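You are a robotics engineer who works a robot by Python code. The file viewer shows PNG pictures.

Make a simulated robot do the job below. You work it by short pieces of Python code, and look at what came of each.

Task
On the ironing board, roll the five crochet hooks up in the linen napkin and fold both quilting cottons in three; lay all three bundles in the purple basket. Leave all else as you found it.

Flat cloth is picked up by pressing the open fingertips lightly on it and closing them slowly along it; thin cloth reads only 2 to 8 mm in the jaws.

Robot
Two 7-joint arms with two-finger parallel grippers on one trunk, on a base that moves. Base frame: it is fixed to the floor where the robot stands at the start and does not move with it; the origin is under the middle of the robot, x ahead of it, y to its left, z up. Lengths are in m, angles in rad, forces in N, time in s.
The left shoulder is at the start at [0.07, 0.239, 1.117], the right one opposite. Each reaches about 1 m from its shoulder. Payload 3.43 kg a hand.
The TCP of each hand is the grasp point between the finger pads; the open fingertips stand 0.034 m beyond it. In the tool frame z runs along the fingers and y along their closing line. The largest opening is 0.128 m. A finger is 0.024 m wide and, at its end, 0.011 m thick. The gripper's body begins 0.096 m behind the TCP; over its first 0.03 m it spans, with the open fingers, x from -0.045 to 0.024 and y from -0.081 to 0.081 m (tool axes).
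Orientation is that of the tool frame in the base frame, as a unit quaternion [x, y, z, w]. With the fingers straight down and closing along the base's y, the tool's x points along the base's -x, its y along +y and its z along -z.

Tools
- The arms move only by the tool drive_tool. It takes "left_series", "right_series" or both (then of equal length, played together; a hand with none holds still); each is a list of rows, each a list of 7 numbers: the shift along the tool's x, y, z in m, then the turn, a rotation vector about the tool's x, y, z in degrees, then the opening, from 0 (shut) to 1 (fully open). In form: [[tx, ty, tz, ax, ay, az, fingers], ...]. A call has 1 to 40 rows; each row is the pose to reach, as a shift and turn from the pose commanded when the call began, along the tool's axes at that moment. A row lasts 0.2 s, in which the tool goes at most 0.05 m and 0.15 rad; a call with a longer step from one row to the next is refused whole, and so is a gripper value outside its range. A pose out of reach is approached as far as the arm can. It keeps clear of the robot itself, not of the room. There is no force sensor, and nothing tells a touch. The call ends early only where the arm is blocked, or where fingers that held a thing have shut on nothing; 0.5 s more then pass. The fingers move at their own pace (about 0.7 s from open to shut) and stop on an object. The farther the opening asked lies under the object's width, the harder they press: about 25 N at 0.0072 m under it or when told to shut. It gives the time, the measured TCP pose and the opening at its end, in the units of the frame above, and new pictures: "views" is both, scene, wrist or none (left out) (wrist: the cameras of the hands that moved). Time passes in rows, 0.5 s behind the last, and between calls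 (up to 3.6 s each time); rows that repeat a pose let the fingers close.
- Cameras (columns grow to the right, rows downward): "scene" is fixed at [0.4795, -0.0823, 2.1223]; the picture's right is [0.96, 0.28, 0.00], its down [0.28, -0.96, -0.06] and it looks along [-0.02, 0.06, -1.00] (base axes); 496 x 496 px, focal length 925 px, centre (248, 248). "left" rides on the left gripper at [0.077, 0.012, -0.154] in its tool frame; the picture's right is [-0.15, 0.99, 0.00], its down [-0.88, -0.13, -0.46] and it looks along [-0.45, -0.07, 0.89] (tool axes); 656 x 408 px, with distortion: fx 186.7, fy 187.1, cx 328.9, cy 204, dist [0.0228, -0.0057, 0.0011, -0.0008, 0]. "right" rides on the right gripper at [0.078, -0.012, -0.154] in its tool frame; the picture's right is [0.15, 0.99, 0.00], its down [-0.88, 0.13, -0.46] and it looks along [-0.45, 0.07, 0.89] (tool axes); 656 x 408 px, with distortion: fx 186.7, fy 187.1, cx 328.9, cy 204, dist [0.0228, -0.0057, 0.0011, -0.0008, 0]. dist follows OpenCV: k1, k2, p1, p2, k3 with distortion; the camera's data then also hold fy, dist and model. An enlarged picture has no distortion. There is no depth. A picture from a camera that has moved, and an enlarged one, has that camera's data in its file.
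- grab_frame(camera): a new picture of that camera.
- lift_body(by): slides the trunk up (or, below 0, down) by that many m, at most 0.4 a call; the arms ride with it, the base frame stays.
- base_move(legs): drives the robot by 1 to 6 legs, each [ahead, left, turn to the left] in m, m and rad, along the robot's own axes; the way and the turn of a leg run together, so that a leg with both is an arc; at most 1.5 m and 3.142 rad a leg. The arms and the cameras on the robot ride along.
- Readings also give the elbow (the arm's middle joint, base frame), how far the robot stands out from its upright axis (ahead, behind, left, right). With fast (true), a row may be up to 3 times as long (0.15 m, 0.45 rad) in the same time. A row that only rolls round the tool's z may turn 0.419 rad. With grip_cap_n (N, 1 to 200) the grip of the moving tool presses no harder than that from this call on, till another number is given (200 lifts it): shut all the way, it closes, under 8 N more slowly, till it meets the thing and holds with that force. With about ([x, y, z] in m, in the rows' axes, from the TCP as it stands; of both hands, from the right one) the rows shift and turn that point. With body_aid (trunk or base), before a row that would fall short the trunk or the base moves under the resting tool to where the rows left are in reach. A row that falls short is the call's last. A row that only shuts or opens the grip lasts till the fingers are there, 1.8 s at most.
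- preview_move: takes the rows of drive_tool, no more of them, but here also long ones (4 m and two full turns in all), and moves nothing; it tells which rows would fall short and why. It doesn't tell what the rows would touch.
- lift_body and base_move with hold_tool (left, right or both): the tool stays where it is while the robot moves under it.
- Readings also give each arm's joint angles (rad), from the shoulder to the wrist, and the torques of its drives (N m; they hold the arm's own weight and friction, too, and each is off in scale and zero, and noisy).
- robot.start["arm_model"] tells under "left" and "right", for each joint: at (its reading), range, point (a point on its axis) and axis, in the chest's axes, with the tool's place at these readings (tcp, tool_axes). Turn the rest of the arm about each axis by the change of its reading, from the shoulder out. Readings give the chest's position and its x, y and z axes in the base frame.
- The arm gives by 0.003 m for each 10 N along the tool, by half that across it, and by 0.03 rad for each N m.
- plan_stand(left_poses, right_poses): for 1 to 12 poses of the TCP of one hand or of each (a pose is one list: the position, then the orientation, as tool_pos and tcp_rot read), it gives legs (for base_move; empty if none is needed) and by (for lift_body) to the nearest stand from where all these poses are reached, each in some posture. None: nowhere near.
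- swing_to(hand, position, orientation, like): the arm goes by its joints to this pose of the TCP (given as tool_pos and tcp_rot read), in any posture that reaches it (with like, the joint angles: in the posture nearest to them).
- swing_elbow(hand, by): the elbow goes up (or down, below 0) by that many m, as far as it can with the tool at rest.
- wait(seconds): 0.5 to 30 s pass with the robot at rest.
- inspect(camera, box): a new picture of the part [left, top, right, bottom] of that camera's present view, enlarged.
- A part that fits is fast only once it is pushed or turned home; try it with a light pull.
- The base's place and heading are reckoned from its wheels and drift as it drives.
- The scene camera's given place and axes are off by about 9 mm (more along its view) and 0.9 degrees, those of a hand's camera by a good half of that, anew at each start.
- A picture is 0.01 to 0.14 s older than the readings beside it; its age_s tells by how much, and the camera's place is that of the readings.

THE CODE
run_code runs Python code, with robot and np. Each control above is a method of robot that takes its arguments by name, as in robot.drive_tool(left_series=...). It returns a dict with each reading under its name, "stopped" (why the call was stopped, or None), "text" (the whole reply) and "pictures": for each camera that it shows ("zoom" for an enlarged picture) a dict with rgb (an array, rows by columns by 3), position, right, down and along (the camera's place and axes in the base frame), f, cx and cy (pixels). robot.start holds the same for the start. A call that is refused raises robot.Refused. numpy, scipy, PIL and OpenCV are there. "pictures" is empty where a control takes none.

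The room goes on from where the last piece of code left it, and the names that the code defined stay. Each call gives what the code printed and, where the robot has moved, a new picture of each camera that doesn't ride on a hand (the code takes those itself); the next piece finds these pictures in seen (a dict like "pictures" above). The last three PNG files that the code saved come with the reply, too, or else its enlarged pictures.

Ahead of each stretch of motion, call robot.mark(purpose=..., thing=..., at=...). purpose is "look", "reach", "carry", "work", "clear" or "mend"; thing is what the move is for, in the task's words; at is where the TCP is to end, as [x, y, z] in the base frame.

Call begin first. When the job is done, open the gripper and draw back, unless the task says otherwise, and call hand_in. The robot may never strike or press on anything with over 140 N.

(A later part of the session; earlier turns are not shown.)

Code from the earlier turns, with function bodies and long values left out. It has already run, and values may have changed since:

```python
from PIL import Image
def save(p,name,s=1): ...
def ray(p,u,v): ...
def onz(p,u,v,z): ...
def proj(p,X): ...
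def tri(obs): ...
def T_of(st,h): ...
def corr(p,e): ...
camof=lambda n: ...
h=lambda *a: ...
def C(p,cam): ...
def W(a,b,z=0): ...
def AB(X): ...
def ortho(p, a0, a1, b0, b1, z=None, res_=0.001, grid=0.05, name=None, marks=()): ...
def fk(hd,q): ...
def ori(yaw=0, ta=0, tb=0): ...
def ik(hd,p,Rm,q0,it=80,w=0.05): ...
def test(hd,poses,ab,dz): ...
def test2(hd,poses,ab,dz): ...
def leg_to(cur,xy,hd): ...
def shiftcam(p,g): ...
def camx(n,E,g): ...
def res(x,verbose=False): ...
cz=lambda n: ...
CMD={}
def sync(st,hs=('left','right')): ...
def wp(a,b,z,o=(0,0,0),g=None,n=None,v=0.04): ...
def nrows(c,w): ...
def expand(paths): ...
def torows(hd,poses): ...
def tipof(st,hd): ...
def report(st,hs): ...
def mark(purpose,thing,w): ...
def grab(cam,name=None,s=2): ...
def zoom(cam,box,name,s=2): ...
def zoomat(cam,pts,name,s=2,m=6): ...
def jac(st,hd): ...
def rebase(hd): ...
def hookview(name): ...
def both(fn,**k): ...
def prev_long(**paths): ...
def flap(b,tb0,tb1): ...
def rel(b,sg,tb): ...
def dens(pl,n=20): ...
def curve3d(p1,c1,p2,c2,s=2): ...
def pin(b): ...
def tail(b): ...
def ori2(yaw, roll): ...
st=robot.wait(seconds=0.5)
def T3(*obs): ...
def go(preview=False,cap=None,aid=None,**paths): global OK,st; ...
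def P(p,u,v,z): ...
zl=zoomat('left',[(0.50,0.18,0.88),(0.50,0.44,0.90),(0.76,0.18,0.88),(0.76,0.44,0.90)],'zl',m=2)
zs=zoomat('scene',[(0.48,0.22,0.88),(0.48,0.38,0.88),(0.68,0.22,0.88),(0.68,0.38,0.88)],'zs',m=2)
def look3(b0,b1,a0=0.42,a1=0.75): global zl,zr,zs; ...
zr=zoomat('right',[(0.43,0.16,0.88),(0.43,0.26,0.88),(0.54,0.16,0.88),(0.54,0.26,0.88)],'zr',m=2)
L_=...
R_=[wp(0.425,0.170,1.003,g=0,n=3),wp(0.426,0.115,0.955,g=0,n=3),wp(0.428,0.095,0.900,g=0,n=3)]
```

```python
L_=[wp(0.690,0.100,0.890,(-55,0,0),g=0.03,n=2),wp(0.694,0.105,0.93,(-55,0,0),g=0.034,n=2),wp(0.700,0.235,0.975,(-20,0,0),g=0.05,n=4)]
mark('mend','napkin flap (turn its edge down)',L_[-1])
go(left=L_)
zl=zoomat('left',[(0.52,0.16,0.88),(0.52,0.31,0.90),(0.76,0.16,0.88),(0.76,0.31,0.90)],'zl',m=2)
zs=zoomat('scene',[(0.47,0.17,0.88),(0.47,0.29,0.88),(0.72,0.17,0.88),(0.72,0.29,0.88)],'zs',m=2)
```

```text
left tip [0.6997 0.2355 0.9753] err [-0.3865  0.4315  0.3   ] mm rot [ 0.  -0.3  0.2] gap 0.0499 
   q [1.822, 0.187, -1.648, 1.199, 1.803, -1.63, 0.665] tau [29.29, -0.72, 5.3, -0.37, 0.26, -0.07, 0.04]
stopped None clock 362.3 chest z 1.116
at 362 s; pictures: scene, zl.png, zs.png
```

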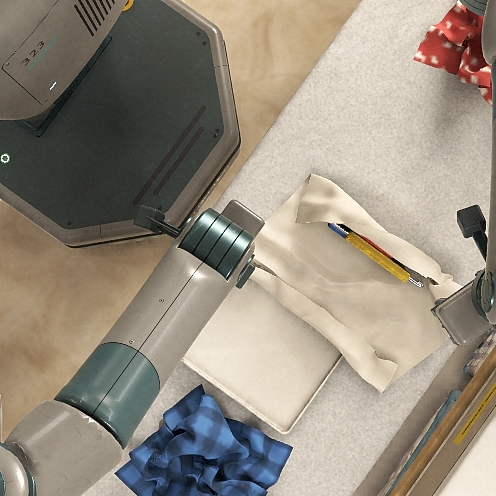

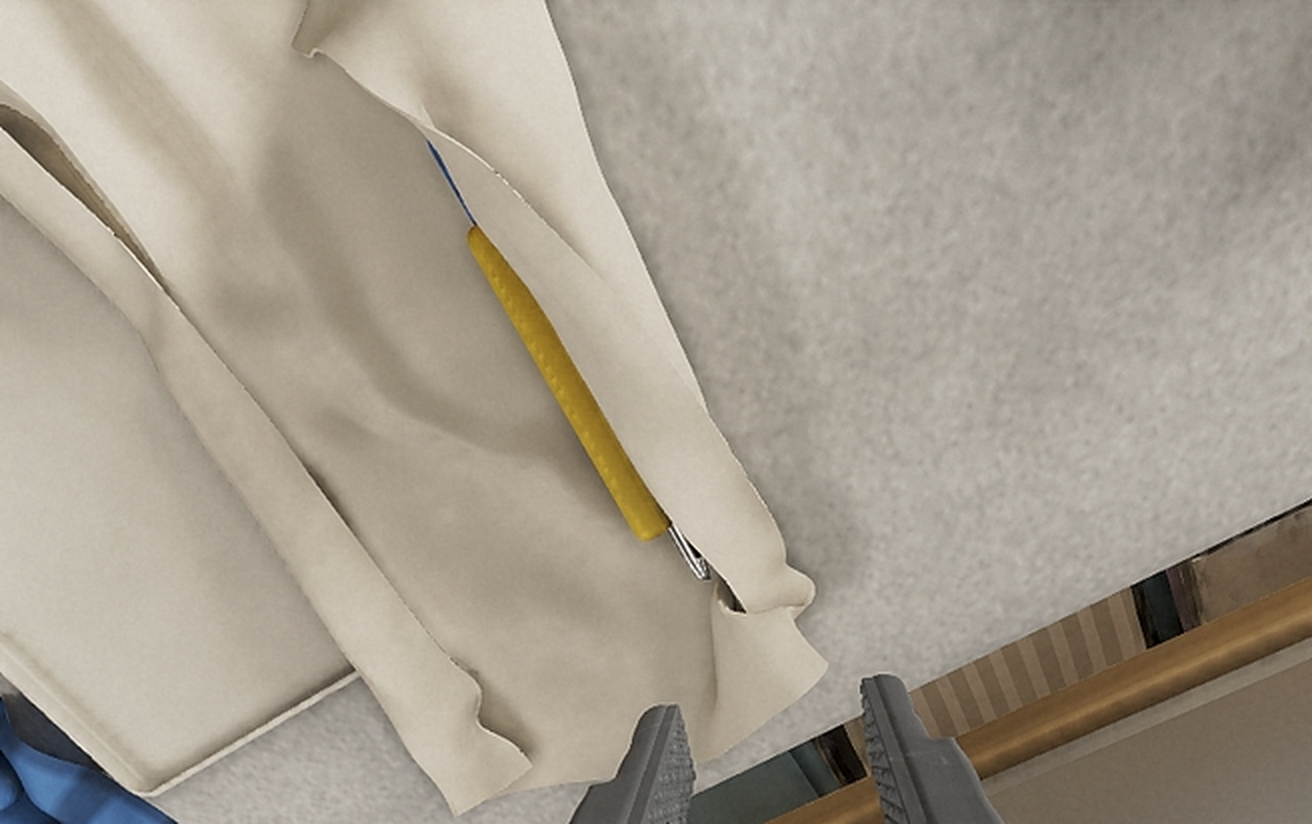

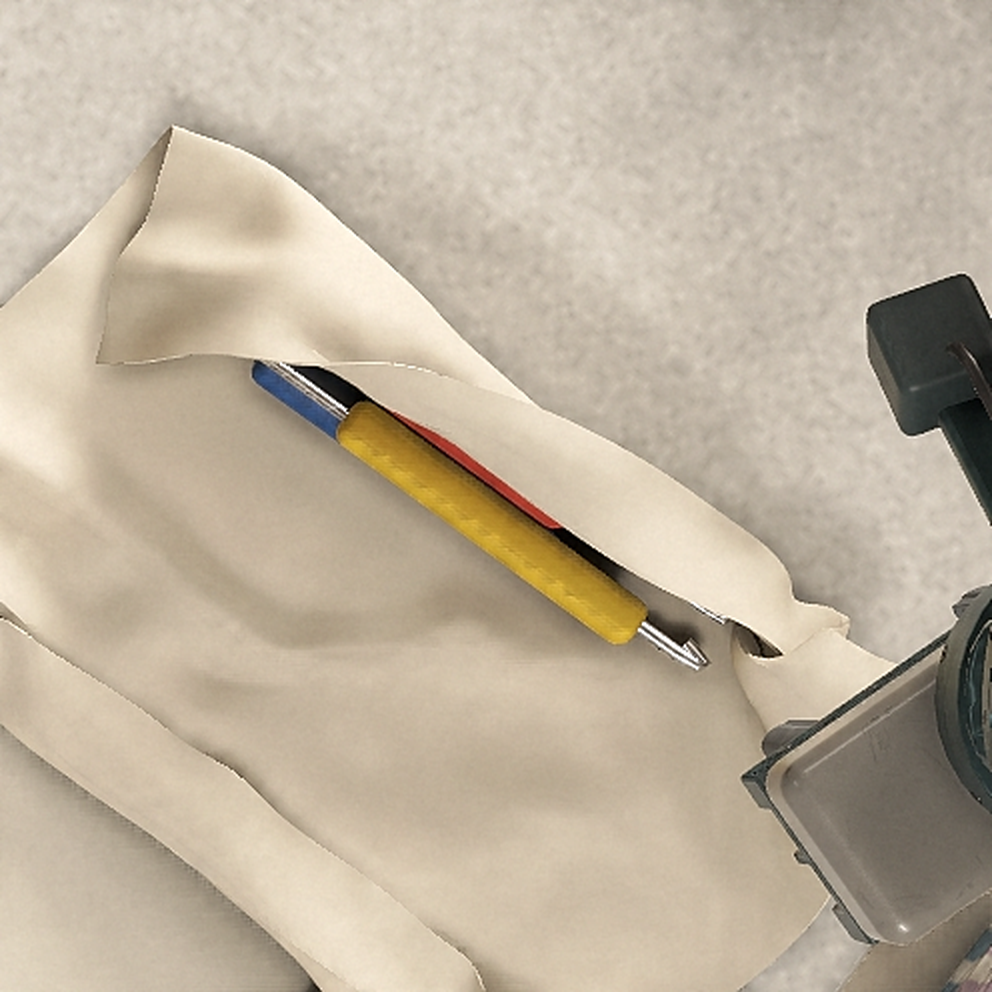

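```python
zl2=zoomat('left',[(0.60,0.18,0.88),(0.60,0.29,0.90),(0.75,0.18,0.88),(0.75,0.29,0.90)],'zl2',m=0)
print('kink',T3((zs,792,597),(zl,786,563)),'bump',T3((zs,848,622),(zl,814,590)),'hole',T3((zs,775,657),(zl,742,612)))
print('yellow front',T3((zs,345,420),(zl,472,228)),'yellow butt',T3((zs,630,640),(zl,645,540)))
print('near corner',T3((zs,97,362),(zl,293,45)))
print('corner', P(zl,828,665,0.885),P(zl,828,665,0.90))
print('tail corner',P(zl,530,765,0.89),P(zl,460,813,0.885))
curve3d(zs,[(430,372),(530,402),(620,445),(700,490),(750,530),(785,575)],zl,[(425,125),(480,160),(530,205),(600,280),(660,350),(705,405),(750,480),(786,560)])
```

```text
kink (array([0.6774, 0.2534, 0.8907]), [0.0001, 0.0001]) bump (array([0.6947, 0.2578, 0.8806]), [0.001, 0.001]) hole (array([0.6798, 0.234 , 0.9147]), [0.0006, 0.0006])
yellow front (array([0.5469, 0.2194, 0.9046]), [0.0008, 0.0008]) yellow butt (array([0.6449, 0.2156, 0.9063]), [0.0003, 0.0003])
near corner (array([0.481 , 0.1956, 0.8797]), [0.0002, 0.0002])
corner [0.7224 0.2492 0.885 ] [0.7171 0.2505 0.9   ]
tail corner [0.7006 0.1184 0.89  ] [0.7066 0.073  0.885 ]
[0.5558 0.2397 0.9404] [0.0, 0.0]
[0.5821 0.2483 0.9431] [0.0001, 0.0001]
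[0.6097 0.2545 0.9308] [0.0, 0.0]
[0.6347 0.2576 0.9275] [0.0, 0.0]
[0.6528 0.2573 0.9222] [0.0001, 0.0001]
[0.6697 0.2553 0.9046] [0.0003, 0.0003]
at 362 s; pictures: zl2.png
```

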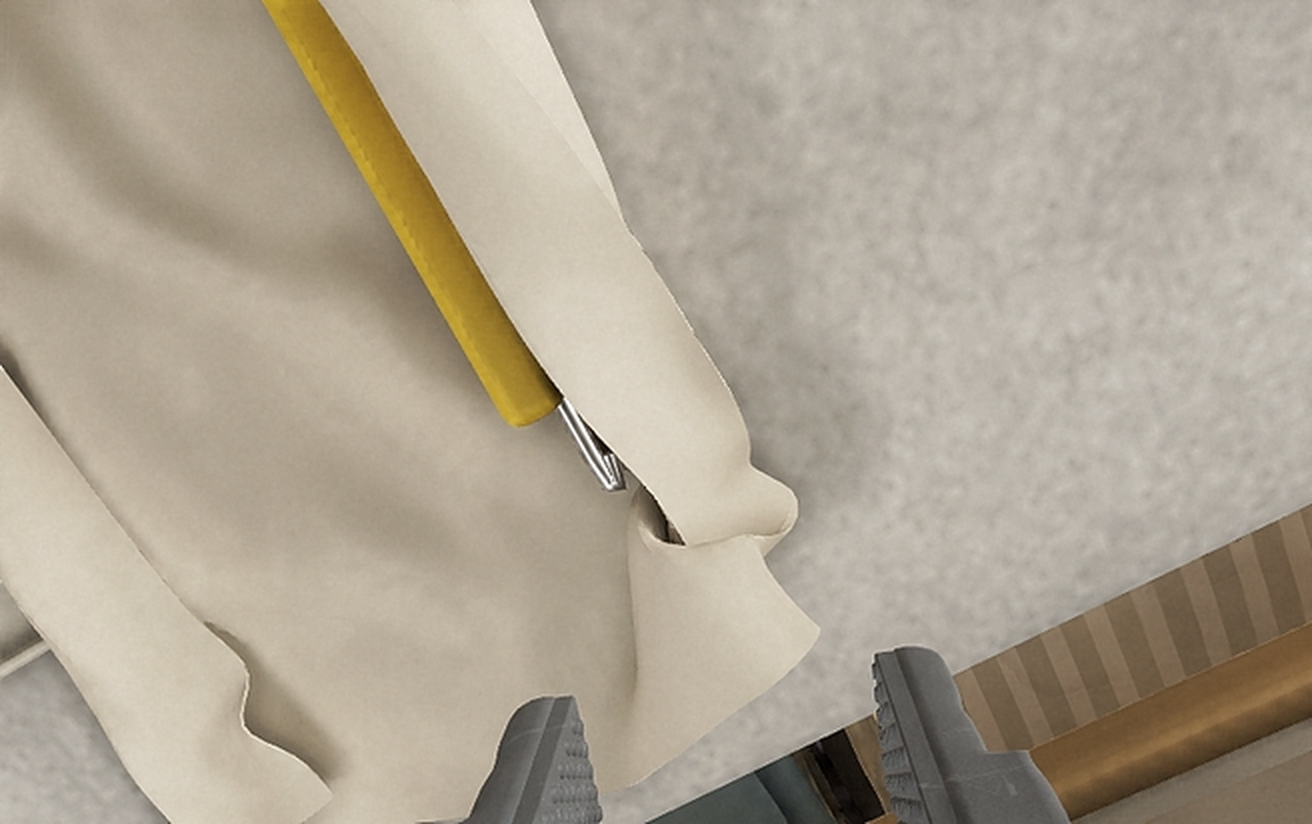

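```python
o0=(0,0,0)
L_=[wp(0.645,0.288,0.955,(-5,0,0),g=0.012,n=3),wp(0.641,0.288,0.920,o0,g=0.012,n=2),wp(0.641,0.188,0.9205,o0,n=7),wp(0.641,0.186,0.897,o0,n=3),wp(0.645,0.165,0.905,o0,n=2),wp(0.690,0.120,0.935,(-20,0,0),g=0.04,n=3)]
mark('mend','napkin flap (turn its edge down)',L_[3])
go(left=L_)
zl=zoomat('left',[(0.55,0.05,0.88),(0.55,0.27,0.90),(0.76,0.05,0.88),(0.76,0.27,0.90)],'zl',m=2)
zs=zoomat('scene',[(0.47,0.12,0.88),(0.47,0.27,0.88),(0.70,0.12,0.88),(0.70,0.27,0.88)],'zs',m=2)
zr=zoomat('right',[(0.42,0.12,0.88),(0.42,0.28,0.88),(0.62,0.12,0.88),(0.62,0.28,0.88)],'zr',m=2)
```

```text
left tip [0.6891 0.1204 0.9351] err [-0.9294  0.3381  0.1   ] mm rot [ 0.1 -0.1  0.2] gap 0.04 
   q [1.756, -0.054, -1.646, 1.014, 1.766, -1.593, 0.721] tau [29.87, 0.87, 5.35, -0.04, 0.0, 0.08, 0.05]
stopped None clock 367.0 chest z 1.1176
at 367 s; pictures: scene, zl.png, zs.png, zr.png
```

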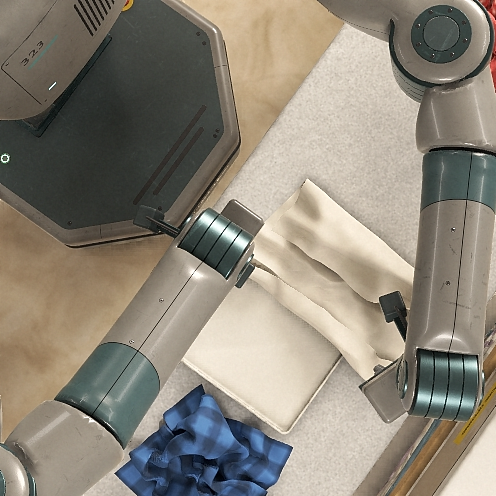

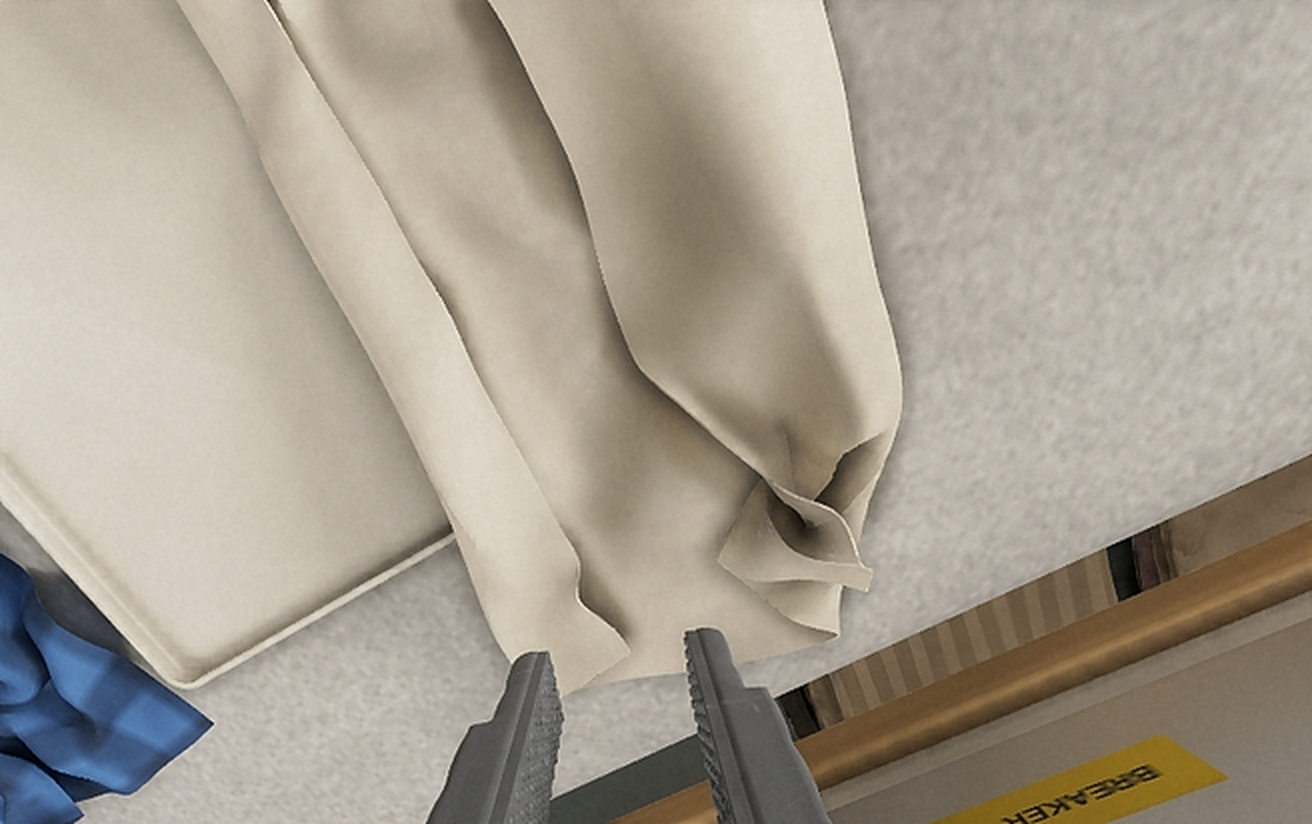

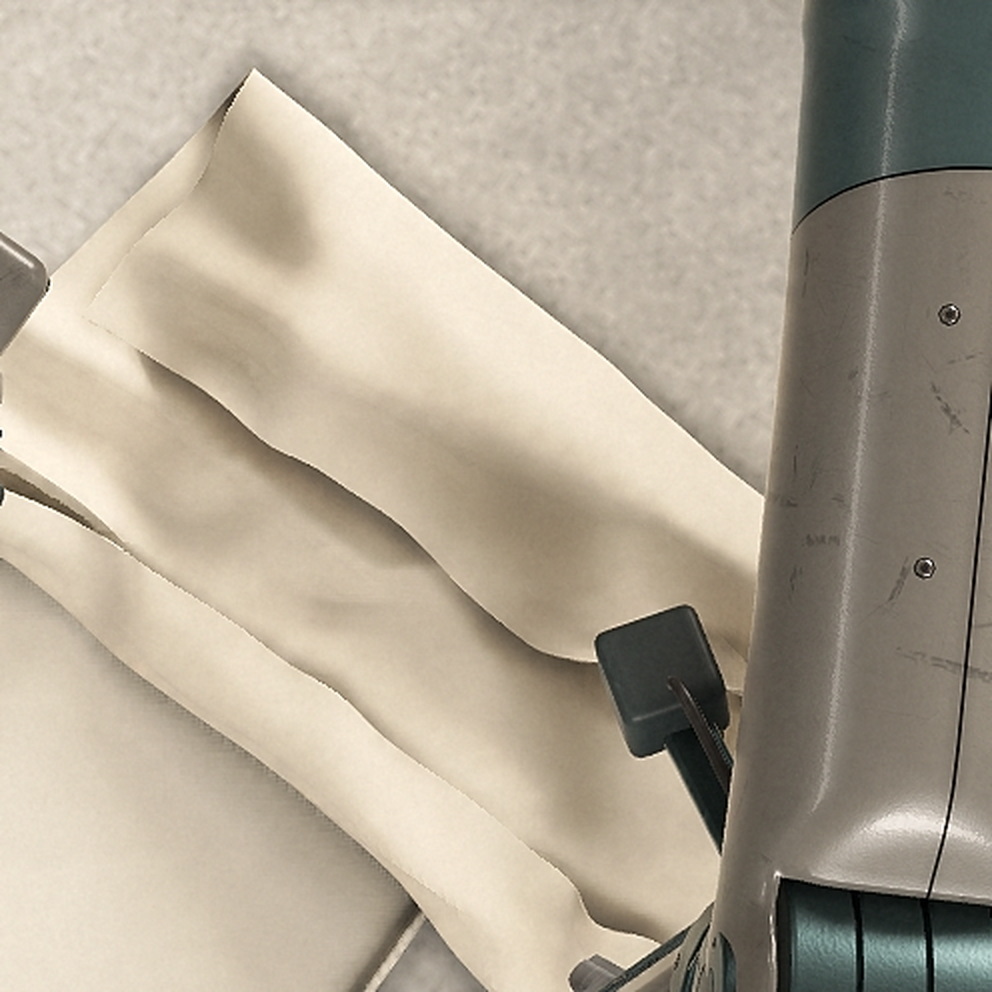

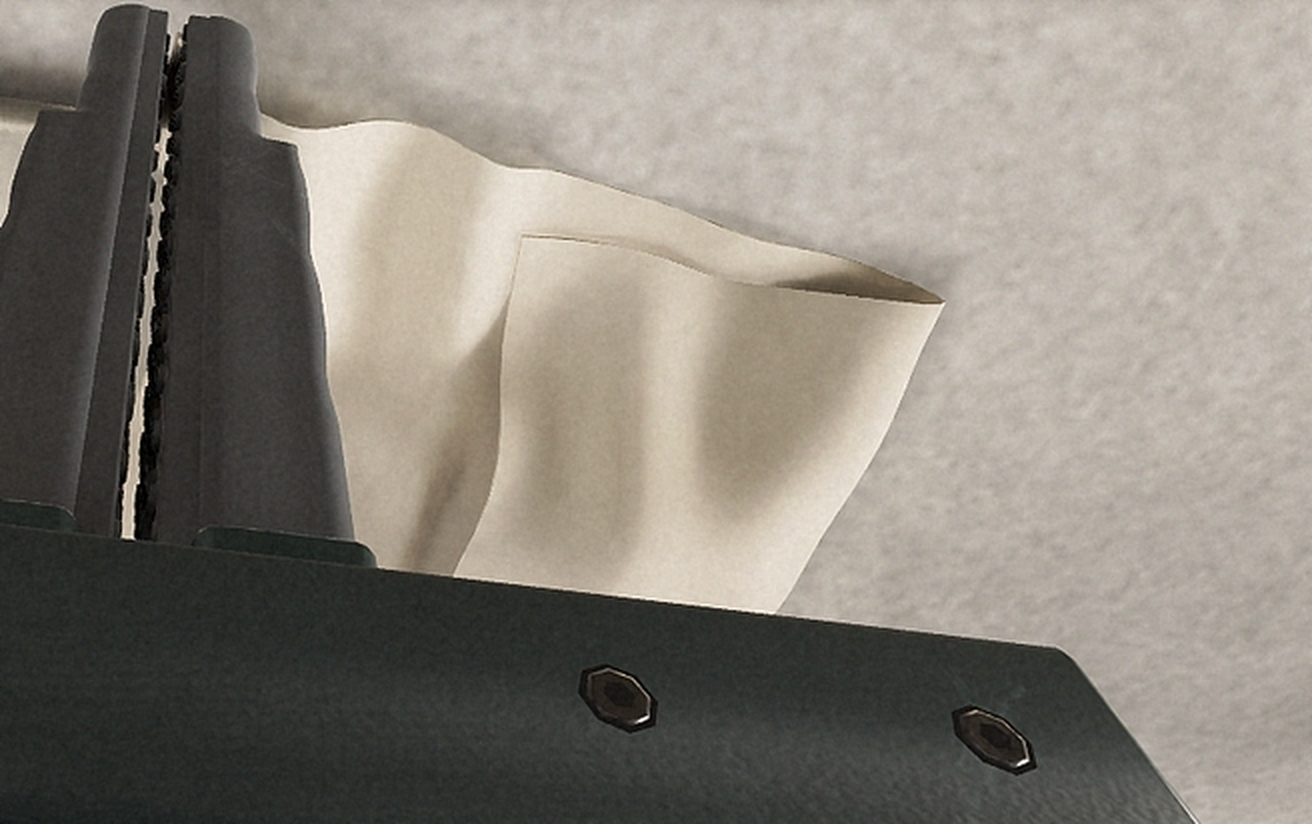

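```python
im1=ortho(zs,0.43,0.76,0.05,0.29,z=0.89,res_=0.0004,grid=0.01)
im2=ortho(zl,0.43,0.76,0.05,0.29,z=0.89,res_=0.0004,grid=0.01)
im=Image.new('RGB',(im1.width*2,im1.height)); im.paste(im1,(0,0)); im.paste(im2,(im1.width,0)); im.save('o.png')
print('flap edge'); curve3d(zs,[(400,527),(470,600),(545,652),(595,660)],zl,[(490,0),(540,90),(575,170),(597,260),(635,358),(700,420),(765,478)])
print('flap edge R'); curve3d(zs,[(88,318),(190,385),(265,445),(330,478)],zr,[(522,236),(508,310),(500,420),(490,500),(455,572)])
print('+b outline'); curve3d(zs,[(600,352),(680,425),(760,493)],zl,[(824,0),(850,120),(870,240),(900,370),(890,440)])
```

```text
flap edge
[0.5674 0.1717 0.8836] [0.0, 0.0]
[0.5956 0.1667 0.8794] [0.0, 0.0]
[0.6423 0.181  0.6819] [0.0, 0.0]
[0.6152 0.161  1.0393] [0.0, 0.0]
flap edge R
[0.4618 0.1693 0.8792] [0.0, 0.0]
[0.4961 0.1691 0.8997] [0.0001, 0.0001]
[0.5226 0.1672 0.905 ] [0.0001, 0.0001]
[0.5428 0.1726 0.8878] [0.0013, 0.0013]
+b outline
[0.5849 0.2446 0.883 ] [0.0002, 0.0002]
[0.6154 0.2412 0.8817] [0.0002, 0.0002]
[0.6447 0.2382 0.8836] [0.0004, 0.0004]
at 367 s; pictures: o.png
```

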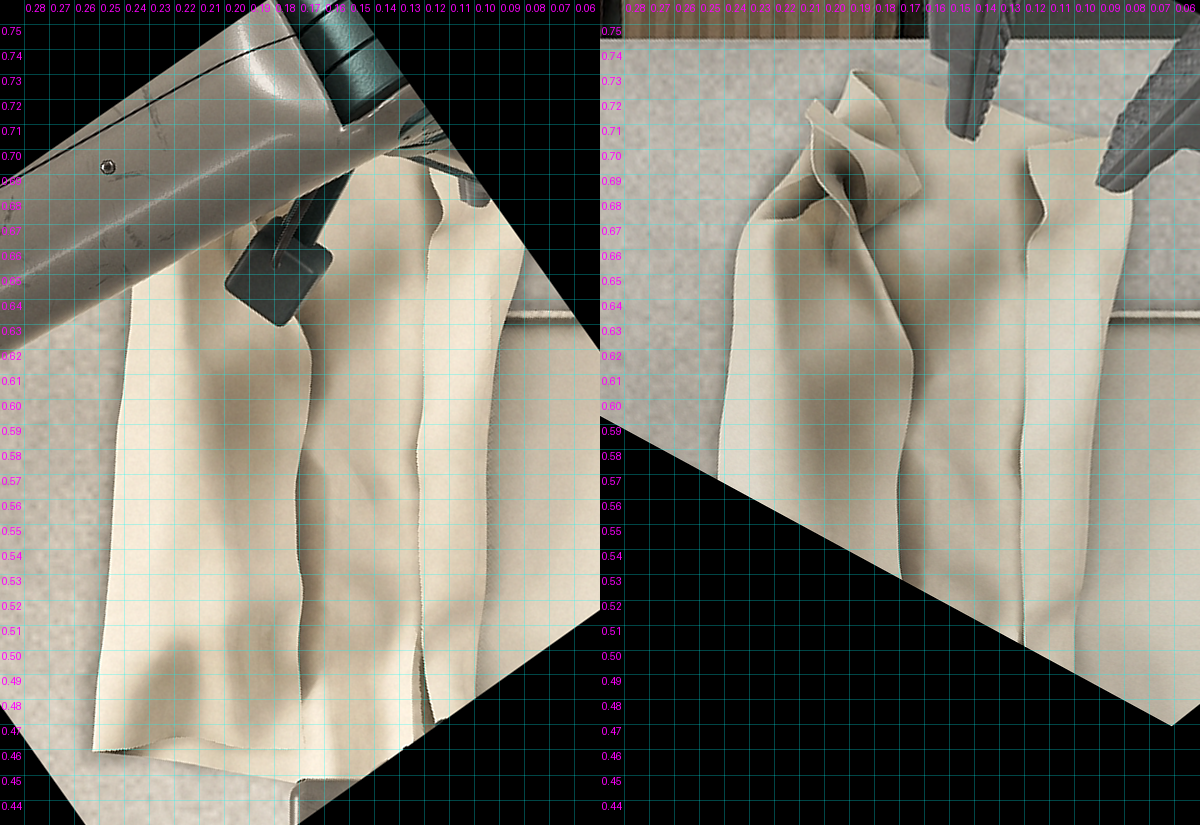

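```python
o10=(-10,0,0)
L_=[wp(0.692,0.084,0.905,o10,g=0.042,n=2),wp(0.692,0.084,0.8792,o10,g=0.042,n=2),wp(0.695,0.102,0.8792,o10,g=0.0,n=6),wp(0.695,0.102,0.8792,o10,g=0.0,n=1),wp(0.697,0.108,0.905,o10,g=0,n=2)]
mark('reach','linen napkin, tail',L_[1])
go(left=L_)
zl=zoomat('left',[(0.55,0.05,0.88),(0.55,0.27,0.90),(0.76,0.05,0.88),(0.76,0.27,0.90)],'zl',m=2)
```

```text
left tip [0.6967 0.1086 0.9046] err [-0.2484  0.5779 -0.4   ] mm rot [ 0.   0.1 -0.2] gap 0.0023 
   q [1.716, -0.094, -1.674, 0.949, 1.752, -1.559, 0.86] tau [30.05, 0.73, 5.45, -0.19, 0.24, -0.03, -0.04]
stopped None clock 370.1 chest z 1.1172
at 370 s; pictures: scene, zl.png
```

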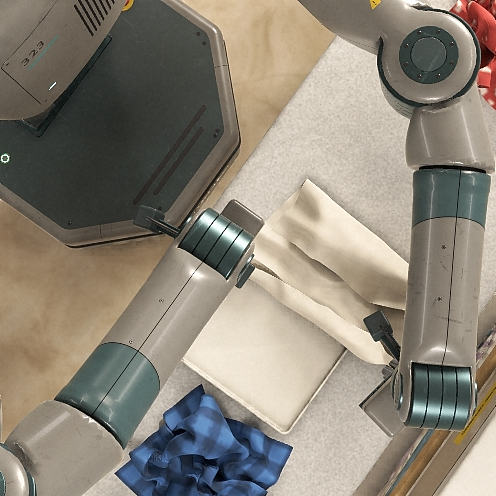

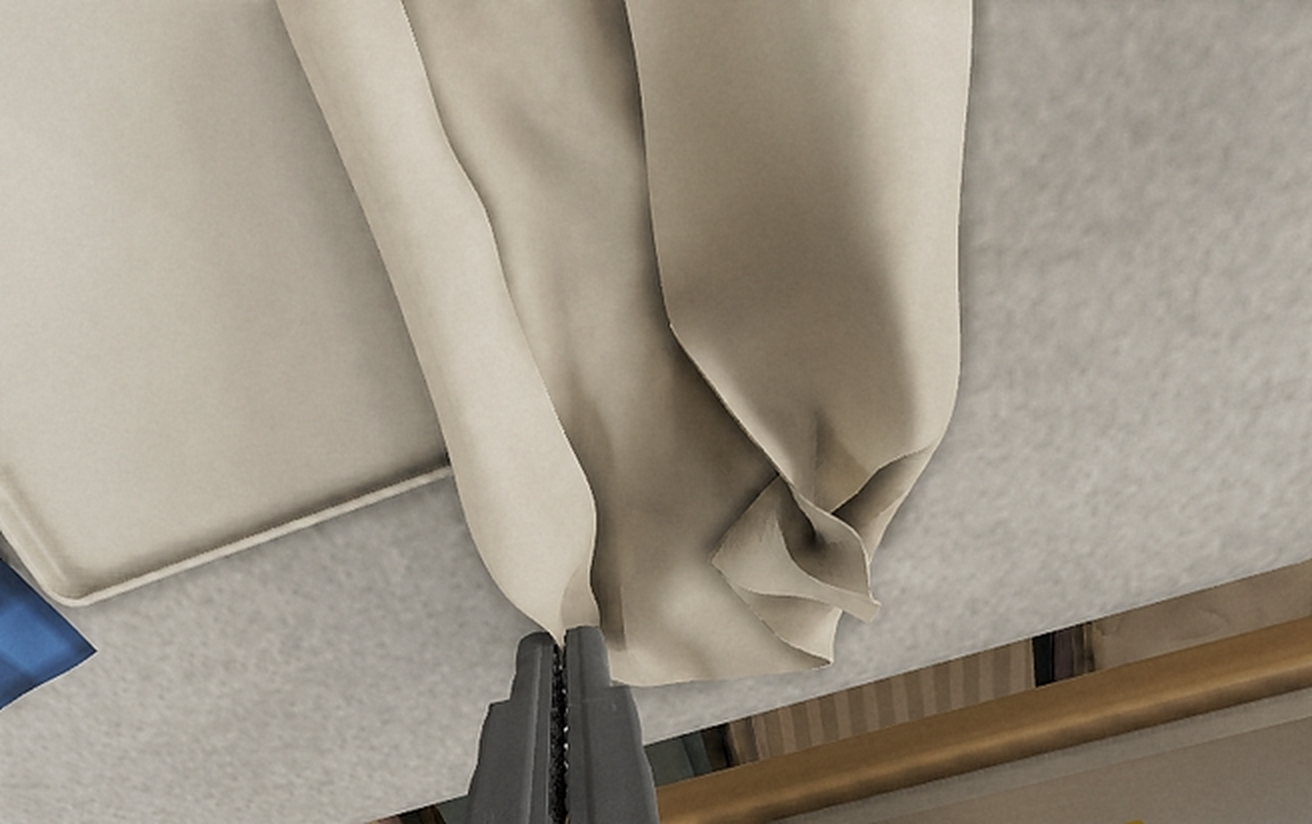

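```python
L_=[wp(0.701,0.140,0.932,o10,g=0,n=2),wp(0.703,0.185,0.946,o10,g=0,n=3),wp(0.703,0.222,0.944,o10,g=0,n=3),wp(0.703,0.246,0.925,o10,g=0,n=3)]
R_=[wp(0.429,0.135,0.934,g=0,n=2),wp(0.430,0.188,0.950,g=0,n=3),wp(0.430,0.232,0.947,g=0,n=3),wp(0.430,0.262,0.925,g=0,n=3)]
mark('work','linen napkin (wrap its tail over)',R_[-1])
go(left=L_,right=R_)
look3(0.14,0.30)
```

```text
left tip [0.7026 0.2466 0.9256] err [-0.3244  0.706   0.6   ] mm rot [-0.1  0.1 -0.2] gap 0.0023 
   q [1.761, 0.215, -1.684, 1.236, 1.768, -1.564, 0.836] tau [28.8, -0.85, 6.26, -0.06, 0.1, 0.03, -0.05]
right tip [0.4296 0.2617 0.925 ] err [-0.341  -0.1075 -0.    ] mm rot [-0.3  0.2 -0.3] gap 0.0019 
   q [2.171, 0.106, -1.962, 2.049, -1.126, 1.068, -1.435] tau [22.19, 3.63, 9.65, -4.54, 0.18, 0.28, 0.03]
stopped None clock 373.8 chest z 1.1168
at 374 s; pictures: scene, zl.png, zr.png, zs.png
```

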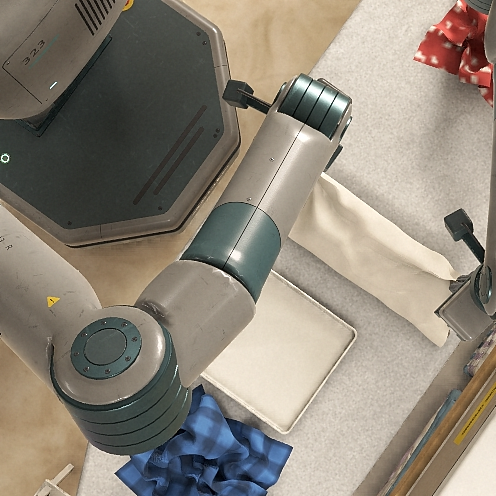

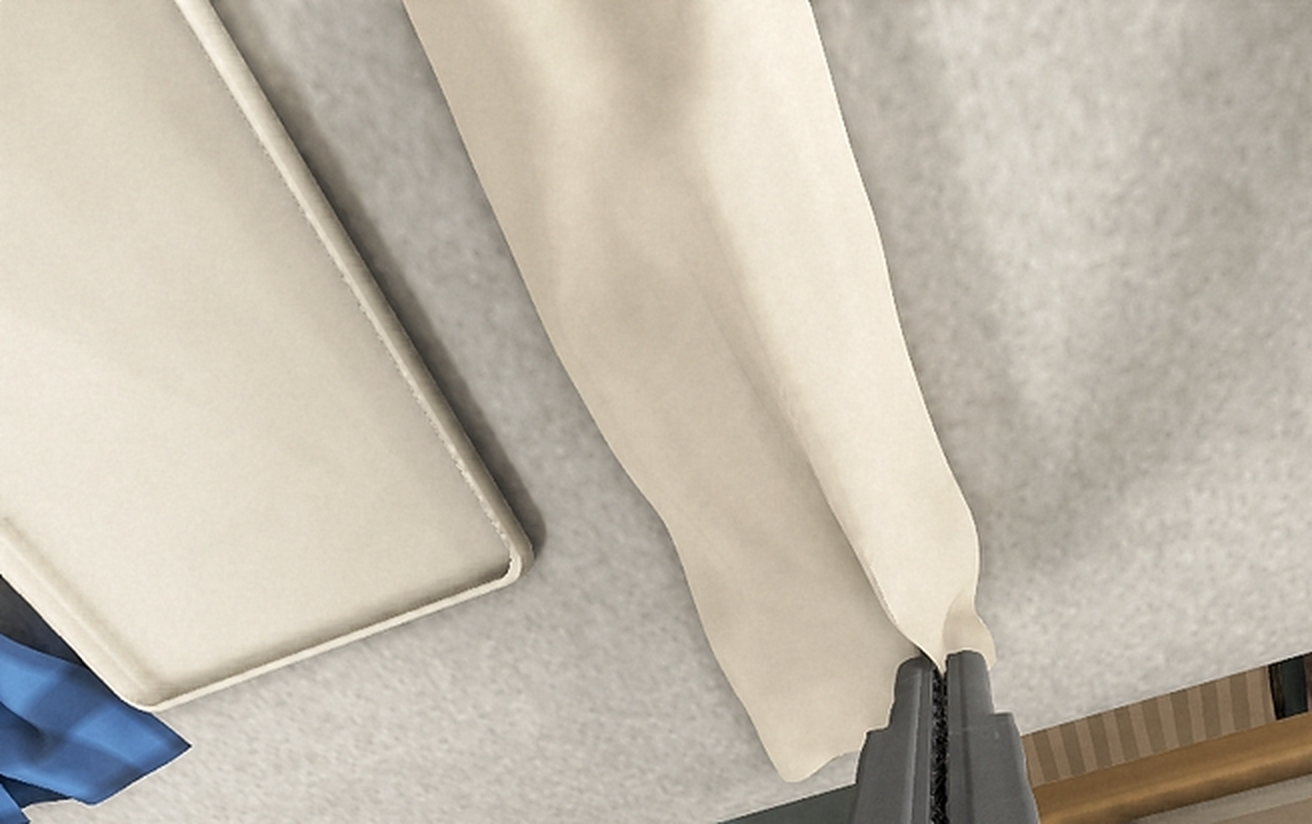

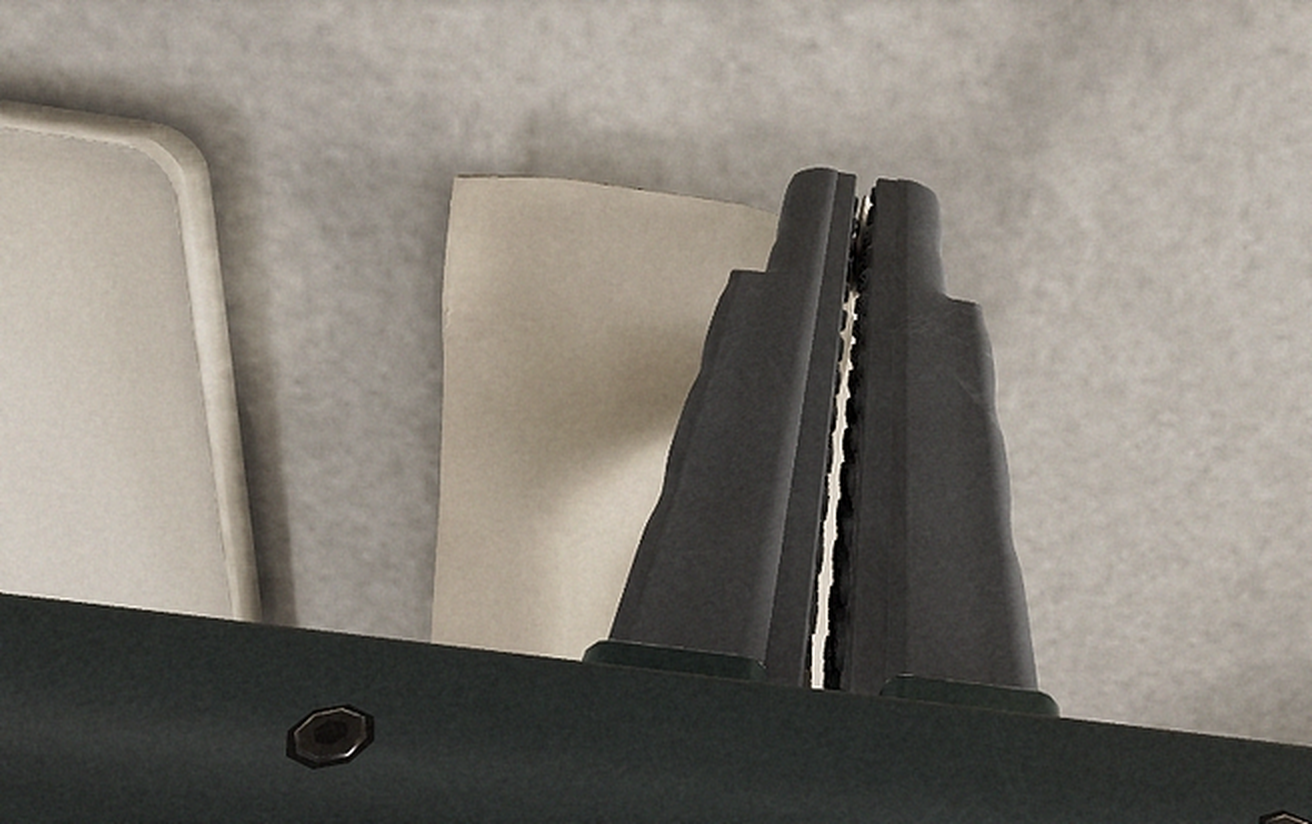

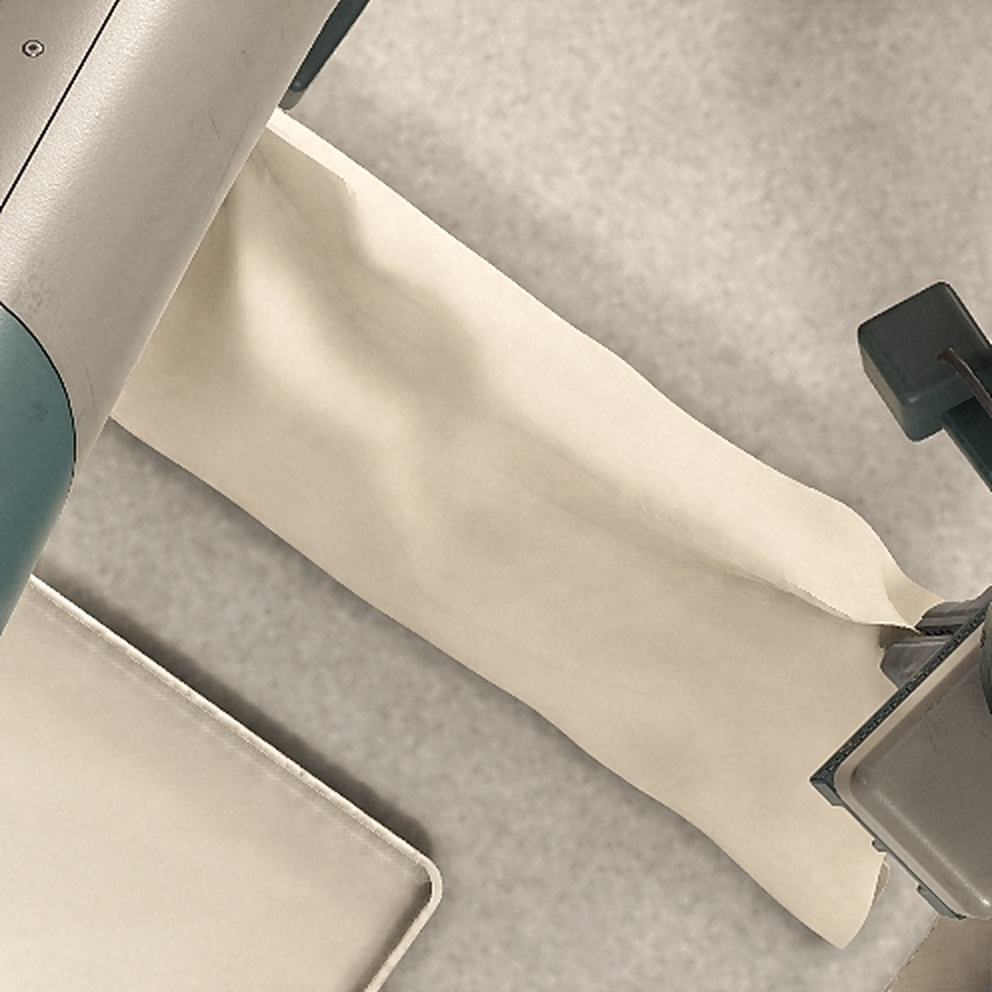

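```python
print('-b outline',[P(zs,u,v,0.885) for u,v in ((110,420),(350,590),(520,697),(700,828),(842,947))])
print('edge'); curve3d(zs,[(620,355),(700,430),(780,478),(840,503),(875,540)],zl,[(808,0),(850,160),(880,240),(910,370),(950,460),(976,520),(977,590)])
print('crest'); curve3d(zs,[(700,555),(800,590),(860,620)],zl,[(700,290),(790,440),(850,545),(890,615),(925,650)])
```

```text
-b outline [array([0.4839, 0.1739, 0.885 ]), array([0.566 , 0.1739, 0.885 ]), array([0.6218, 0.1769, 0.885 ]), array([0.6836, 0.1761, 0.885 ]), array([0.7346, 0.1719, 0.885 ])]
edge
[0.5878 0.2675 0.9103] [0.0, 0.0]
[0.6182 0.2648 0.9015] [0.0002, 0.0002]
[0.6444 0.2676 0.8953] [0.0003, 0.0003]
[0.6608 0.2699 0.9052] [0.0, 0.0]
[0.674  0.2667 0.9074] [0.0001, 0.0001]
crest
[0.635  0.2333 0.9256] [0.0001, 0.0001]
[0.6612 0.2397 0.9363] [0.0002, 0.0002]
[0.6793 0.243  0.9316] [0.0001, 0.0001]
at 374 s; pictures: none, as the robot has not moved
```

```python
L_=[wp(0.704,0.268,0.917,(-10,0,-12),g=0,n=3),wp(0.704,0.282,0.898,(-10,0,-25),g=0,n=3)]
R_=[wp(0.429,0.283,0.917,(0,0,-12),g=0,n=3),wp(0.429,0.294,0.898,(0,0,-25),g=0,n=3)]
go(left=L_,right=R_)
look3(0.15,0.32)
```

```text
left tip [0.7033 0.2822 0.8984] err [-0.7208  0.0663  0.4855] mm rot [ 0.2 -0.1  0.1] gap 0.0023 
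   q [1.585, 0.511, -1.511, 1.41, 1.841, -1.297, 0.703] tau [27.45, -0.24, 6.86, 1.54, 0.57, 0.41, 0.13]
right tip [0.4288 0.294  0.8986] err [-0.2441  0.1319  0.4855] mm rot [-0.4 -0.  -0.2] gap 0.0019 
   q [2.14, -0.272, -2.032, 1.709, -0.965, 1.403, -1.491] tau [21.6, 6.89, 8.06, -5.63, 0.2, 0.77, 0.1]
stopped None clock 375.9 chest z 1.1168
at 376 s; pictures: scene, zl.png, zr.png, zs.png
```

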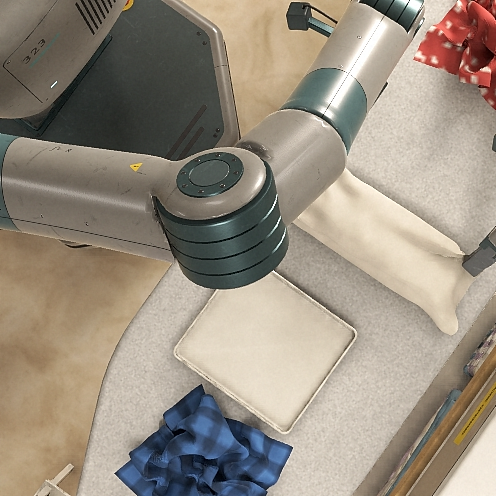

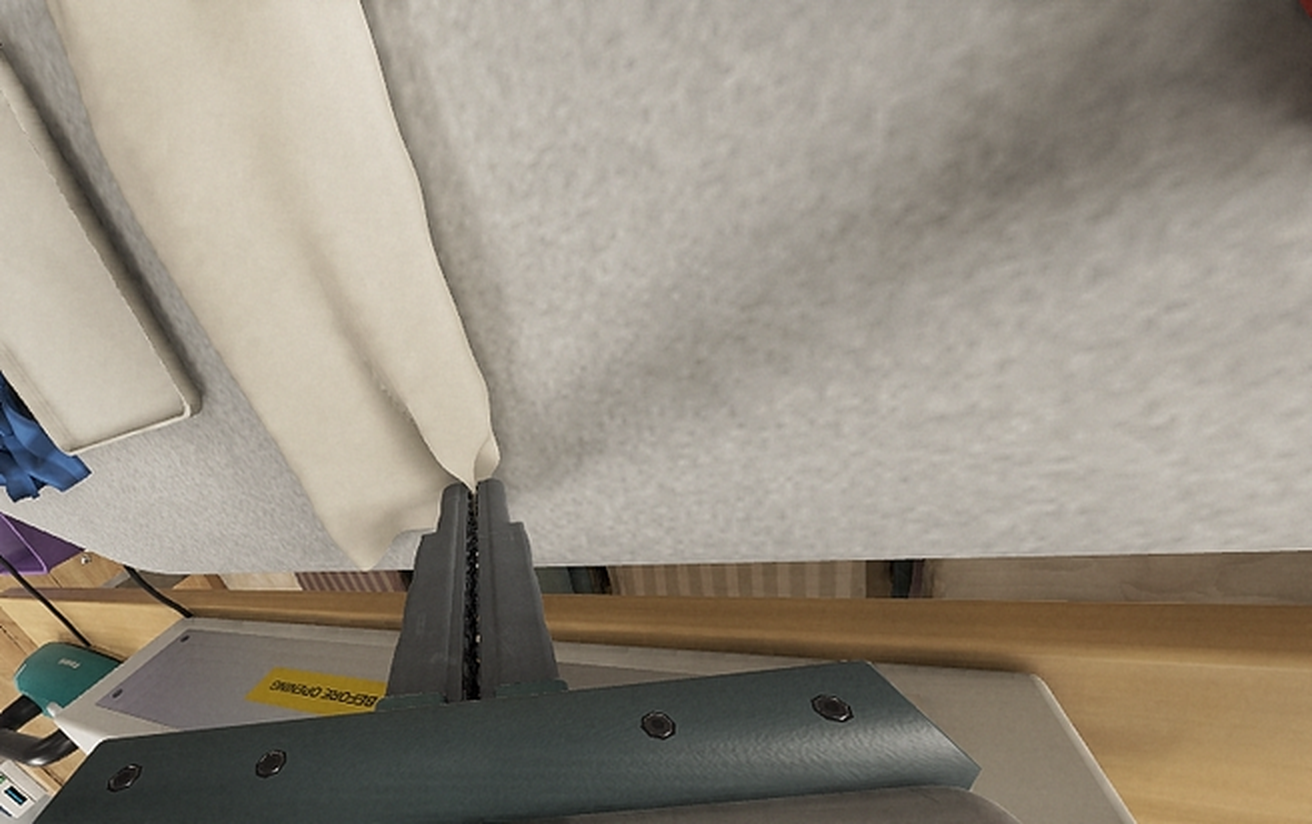

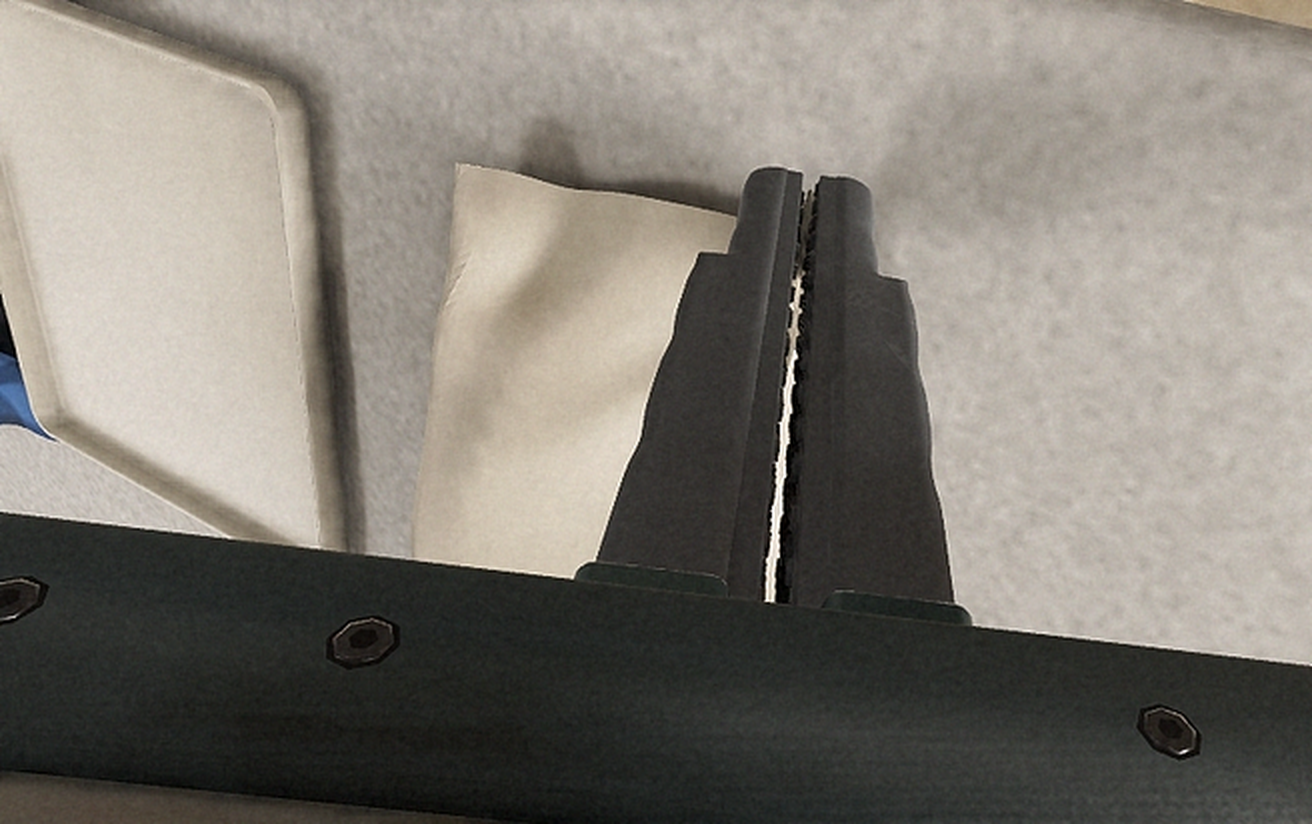

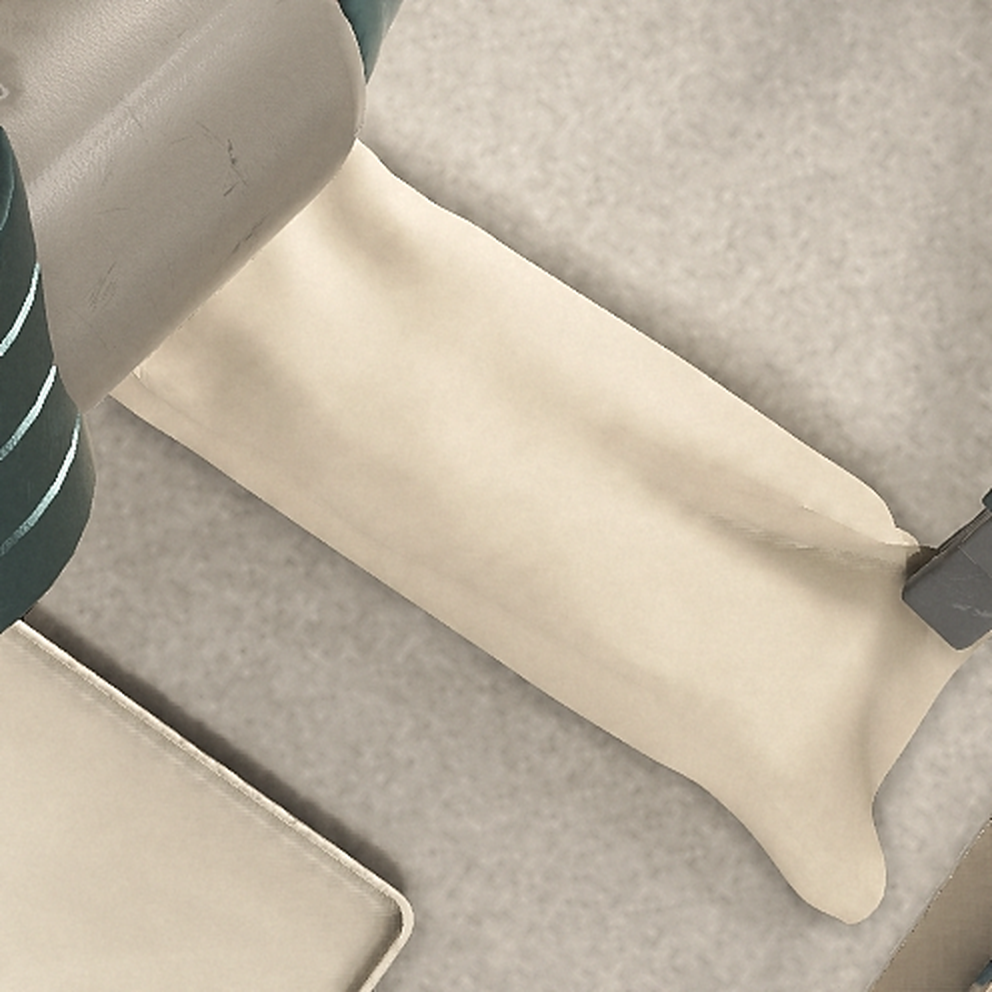

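```python
print(CMD)
print(st['text'] if 'text' in st else st)
look3(0.15,0.33)
```

```text
{'left': [array([0.7632, 0.0324, 0.9288]), array([[-0.8682,  0.4739, -0.1473],
       [ 0.4908,  0.776 , -0.3961],
       [-0.0734, -0.4162, -0.9063]]), 0.0], 'right': [array([0.5096, 0.1395, 0.9288]), array([[-0.9373,  0.3159, -0.1473],
       [ 0.3486,  0.8495, -0.3961],
       [ 0.    , -0.4226, -0.9063]]), 0.0]}
clock: 375.9
left_tool_pos: [0.7625, 0.0327, 0.9293]
left_tcp_rot: [0.255, 0.943, -0.214, -0.019]
left_finger_gap: 0.0023
left_joint angles: [1.585, 0.511, -1.511, 1.41, 1.841, -1.297, 0.703]
left_joint torques: [27.45, -0.24, 6.86, 1.54, 0.57, 0.41, 0.13]
left_elbow: [0.657, 0.436, 1.125]
right_tool_pos: [0.5094, 0.1397, 0.9293]
right_tcp_rot: [0.175, 0.96, -0.216, -0.038]
right_finger_gap: 0.0019
right_joint angles: [2.14, -0.272, -2.032, 1.709, -0.965, 1.403, -1.491]
right_joint torques: [21.6, 6.89, 8.06, -5.63, 0.2, 0.77, 0.1]
right_elbow: [0.437, -0.034, 1.323]
left joints allow a turn about the tool's z of: [3.665, -2.793]
right joints allow a turn about the tool's z of: [0.524, -1.745]
trunk travel left (down, up): [-0.597, 0.343]
robot x, y, heading: [0.075, 0.2034, -0.358]
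stands out: [0.75, 0.3, 0.5, 0.31]
chest position: [0.0841, 0.2031, 1.1168]
chest axes: [[0.9359, -0.3521, -0.0044], [0.3521, 0.9359, -0.0012], [0.0045, -0.0004, 1.0]]
at 376 s; pictures: zl.png, zr.png, zs.png
```

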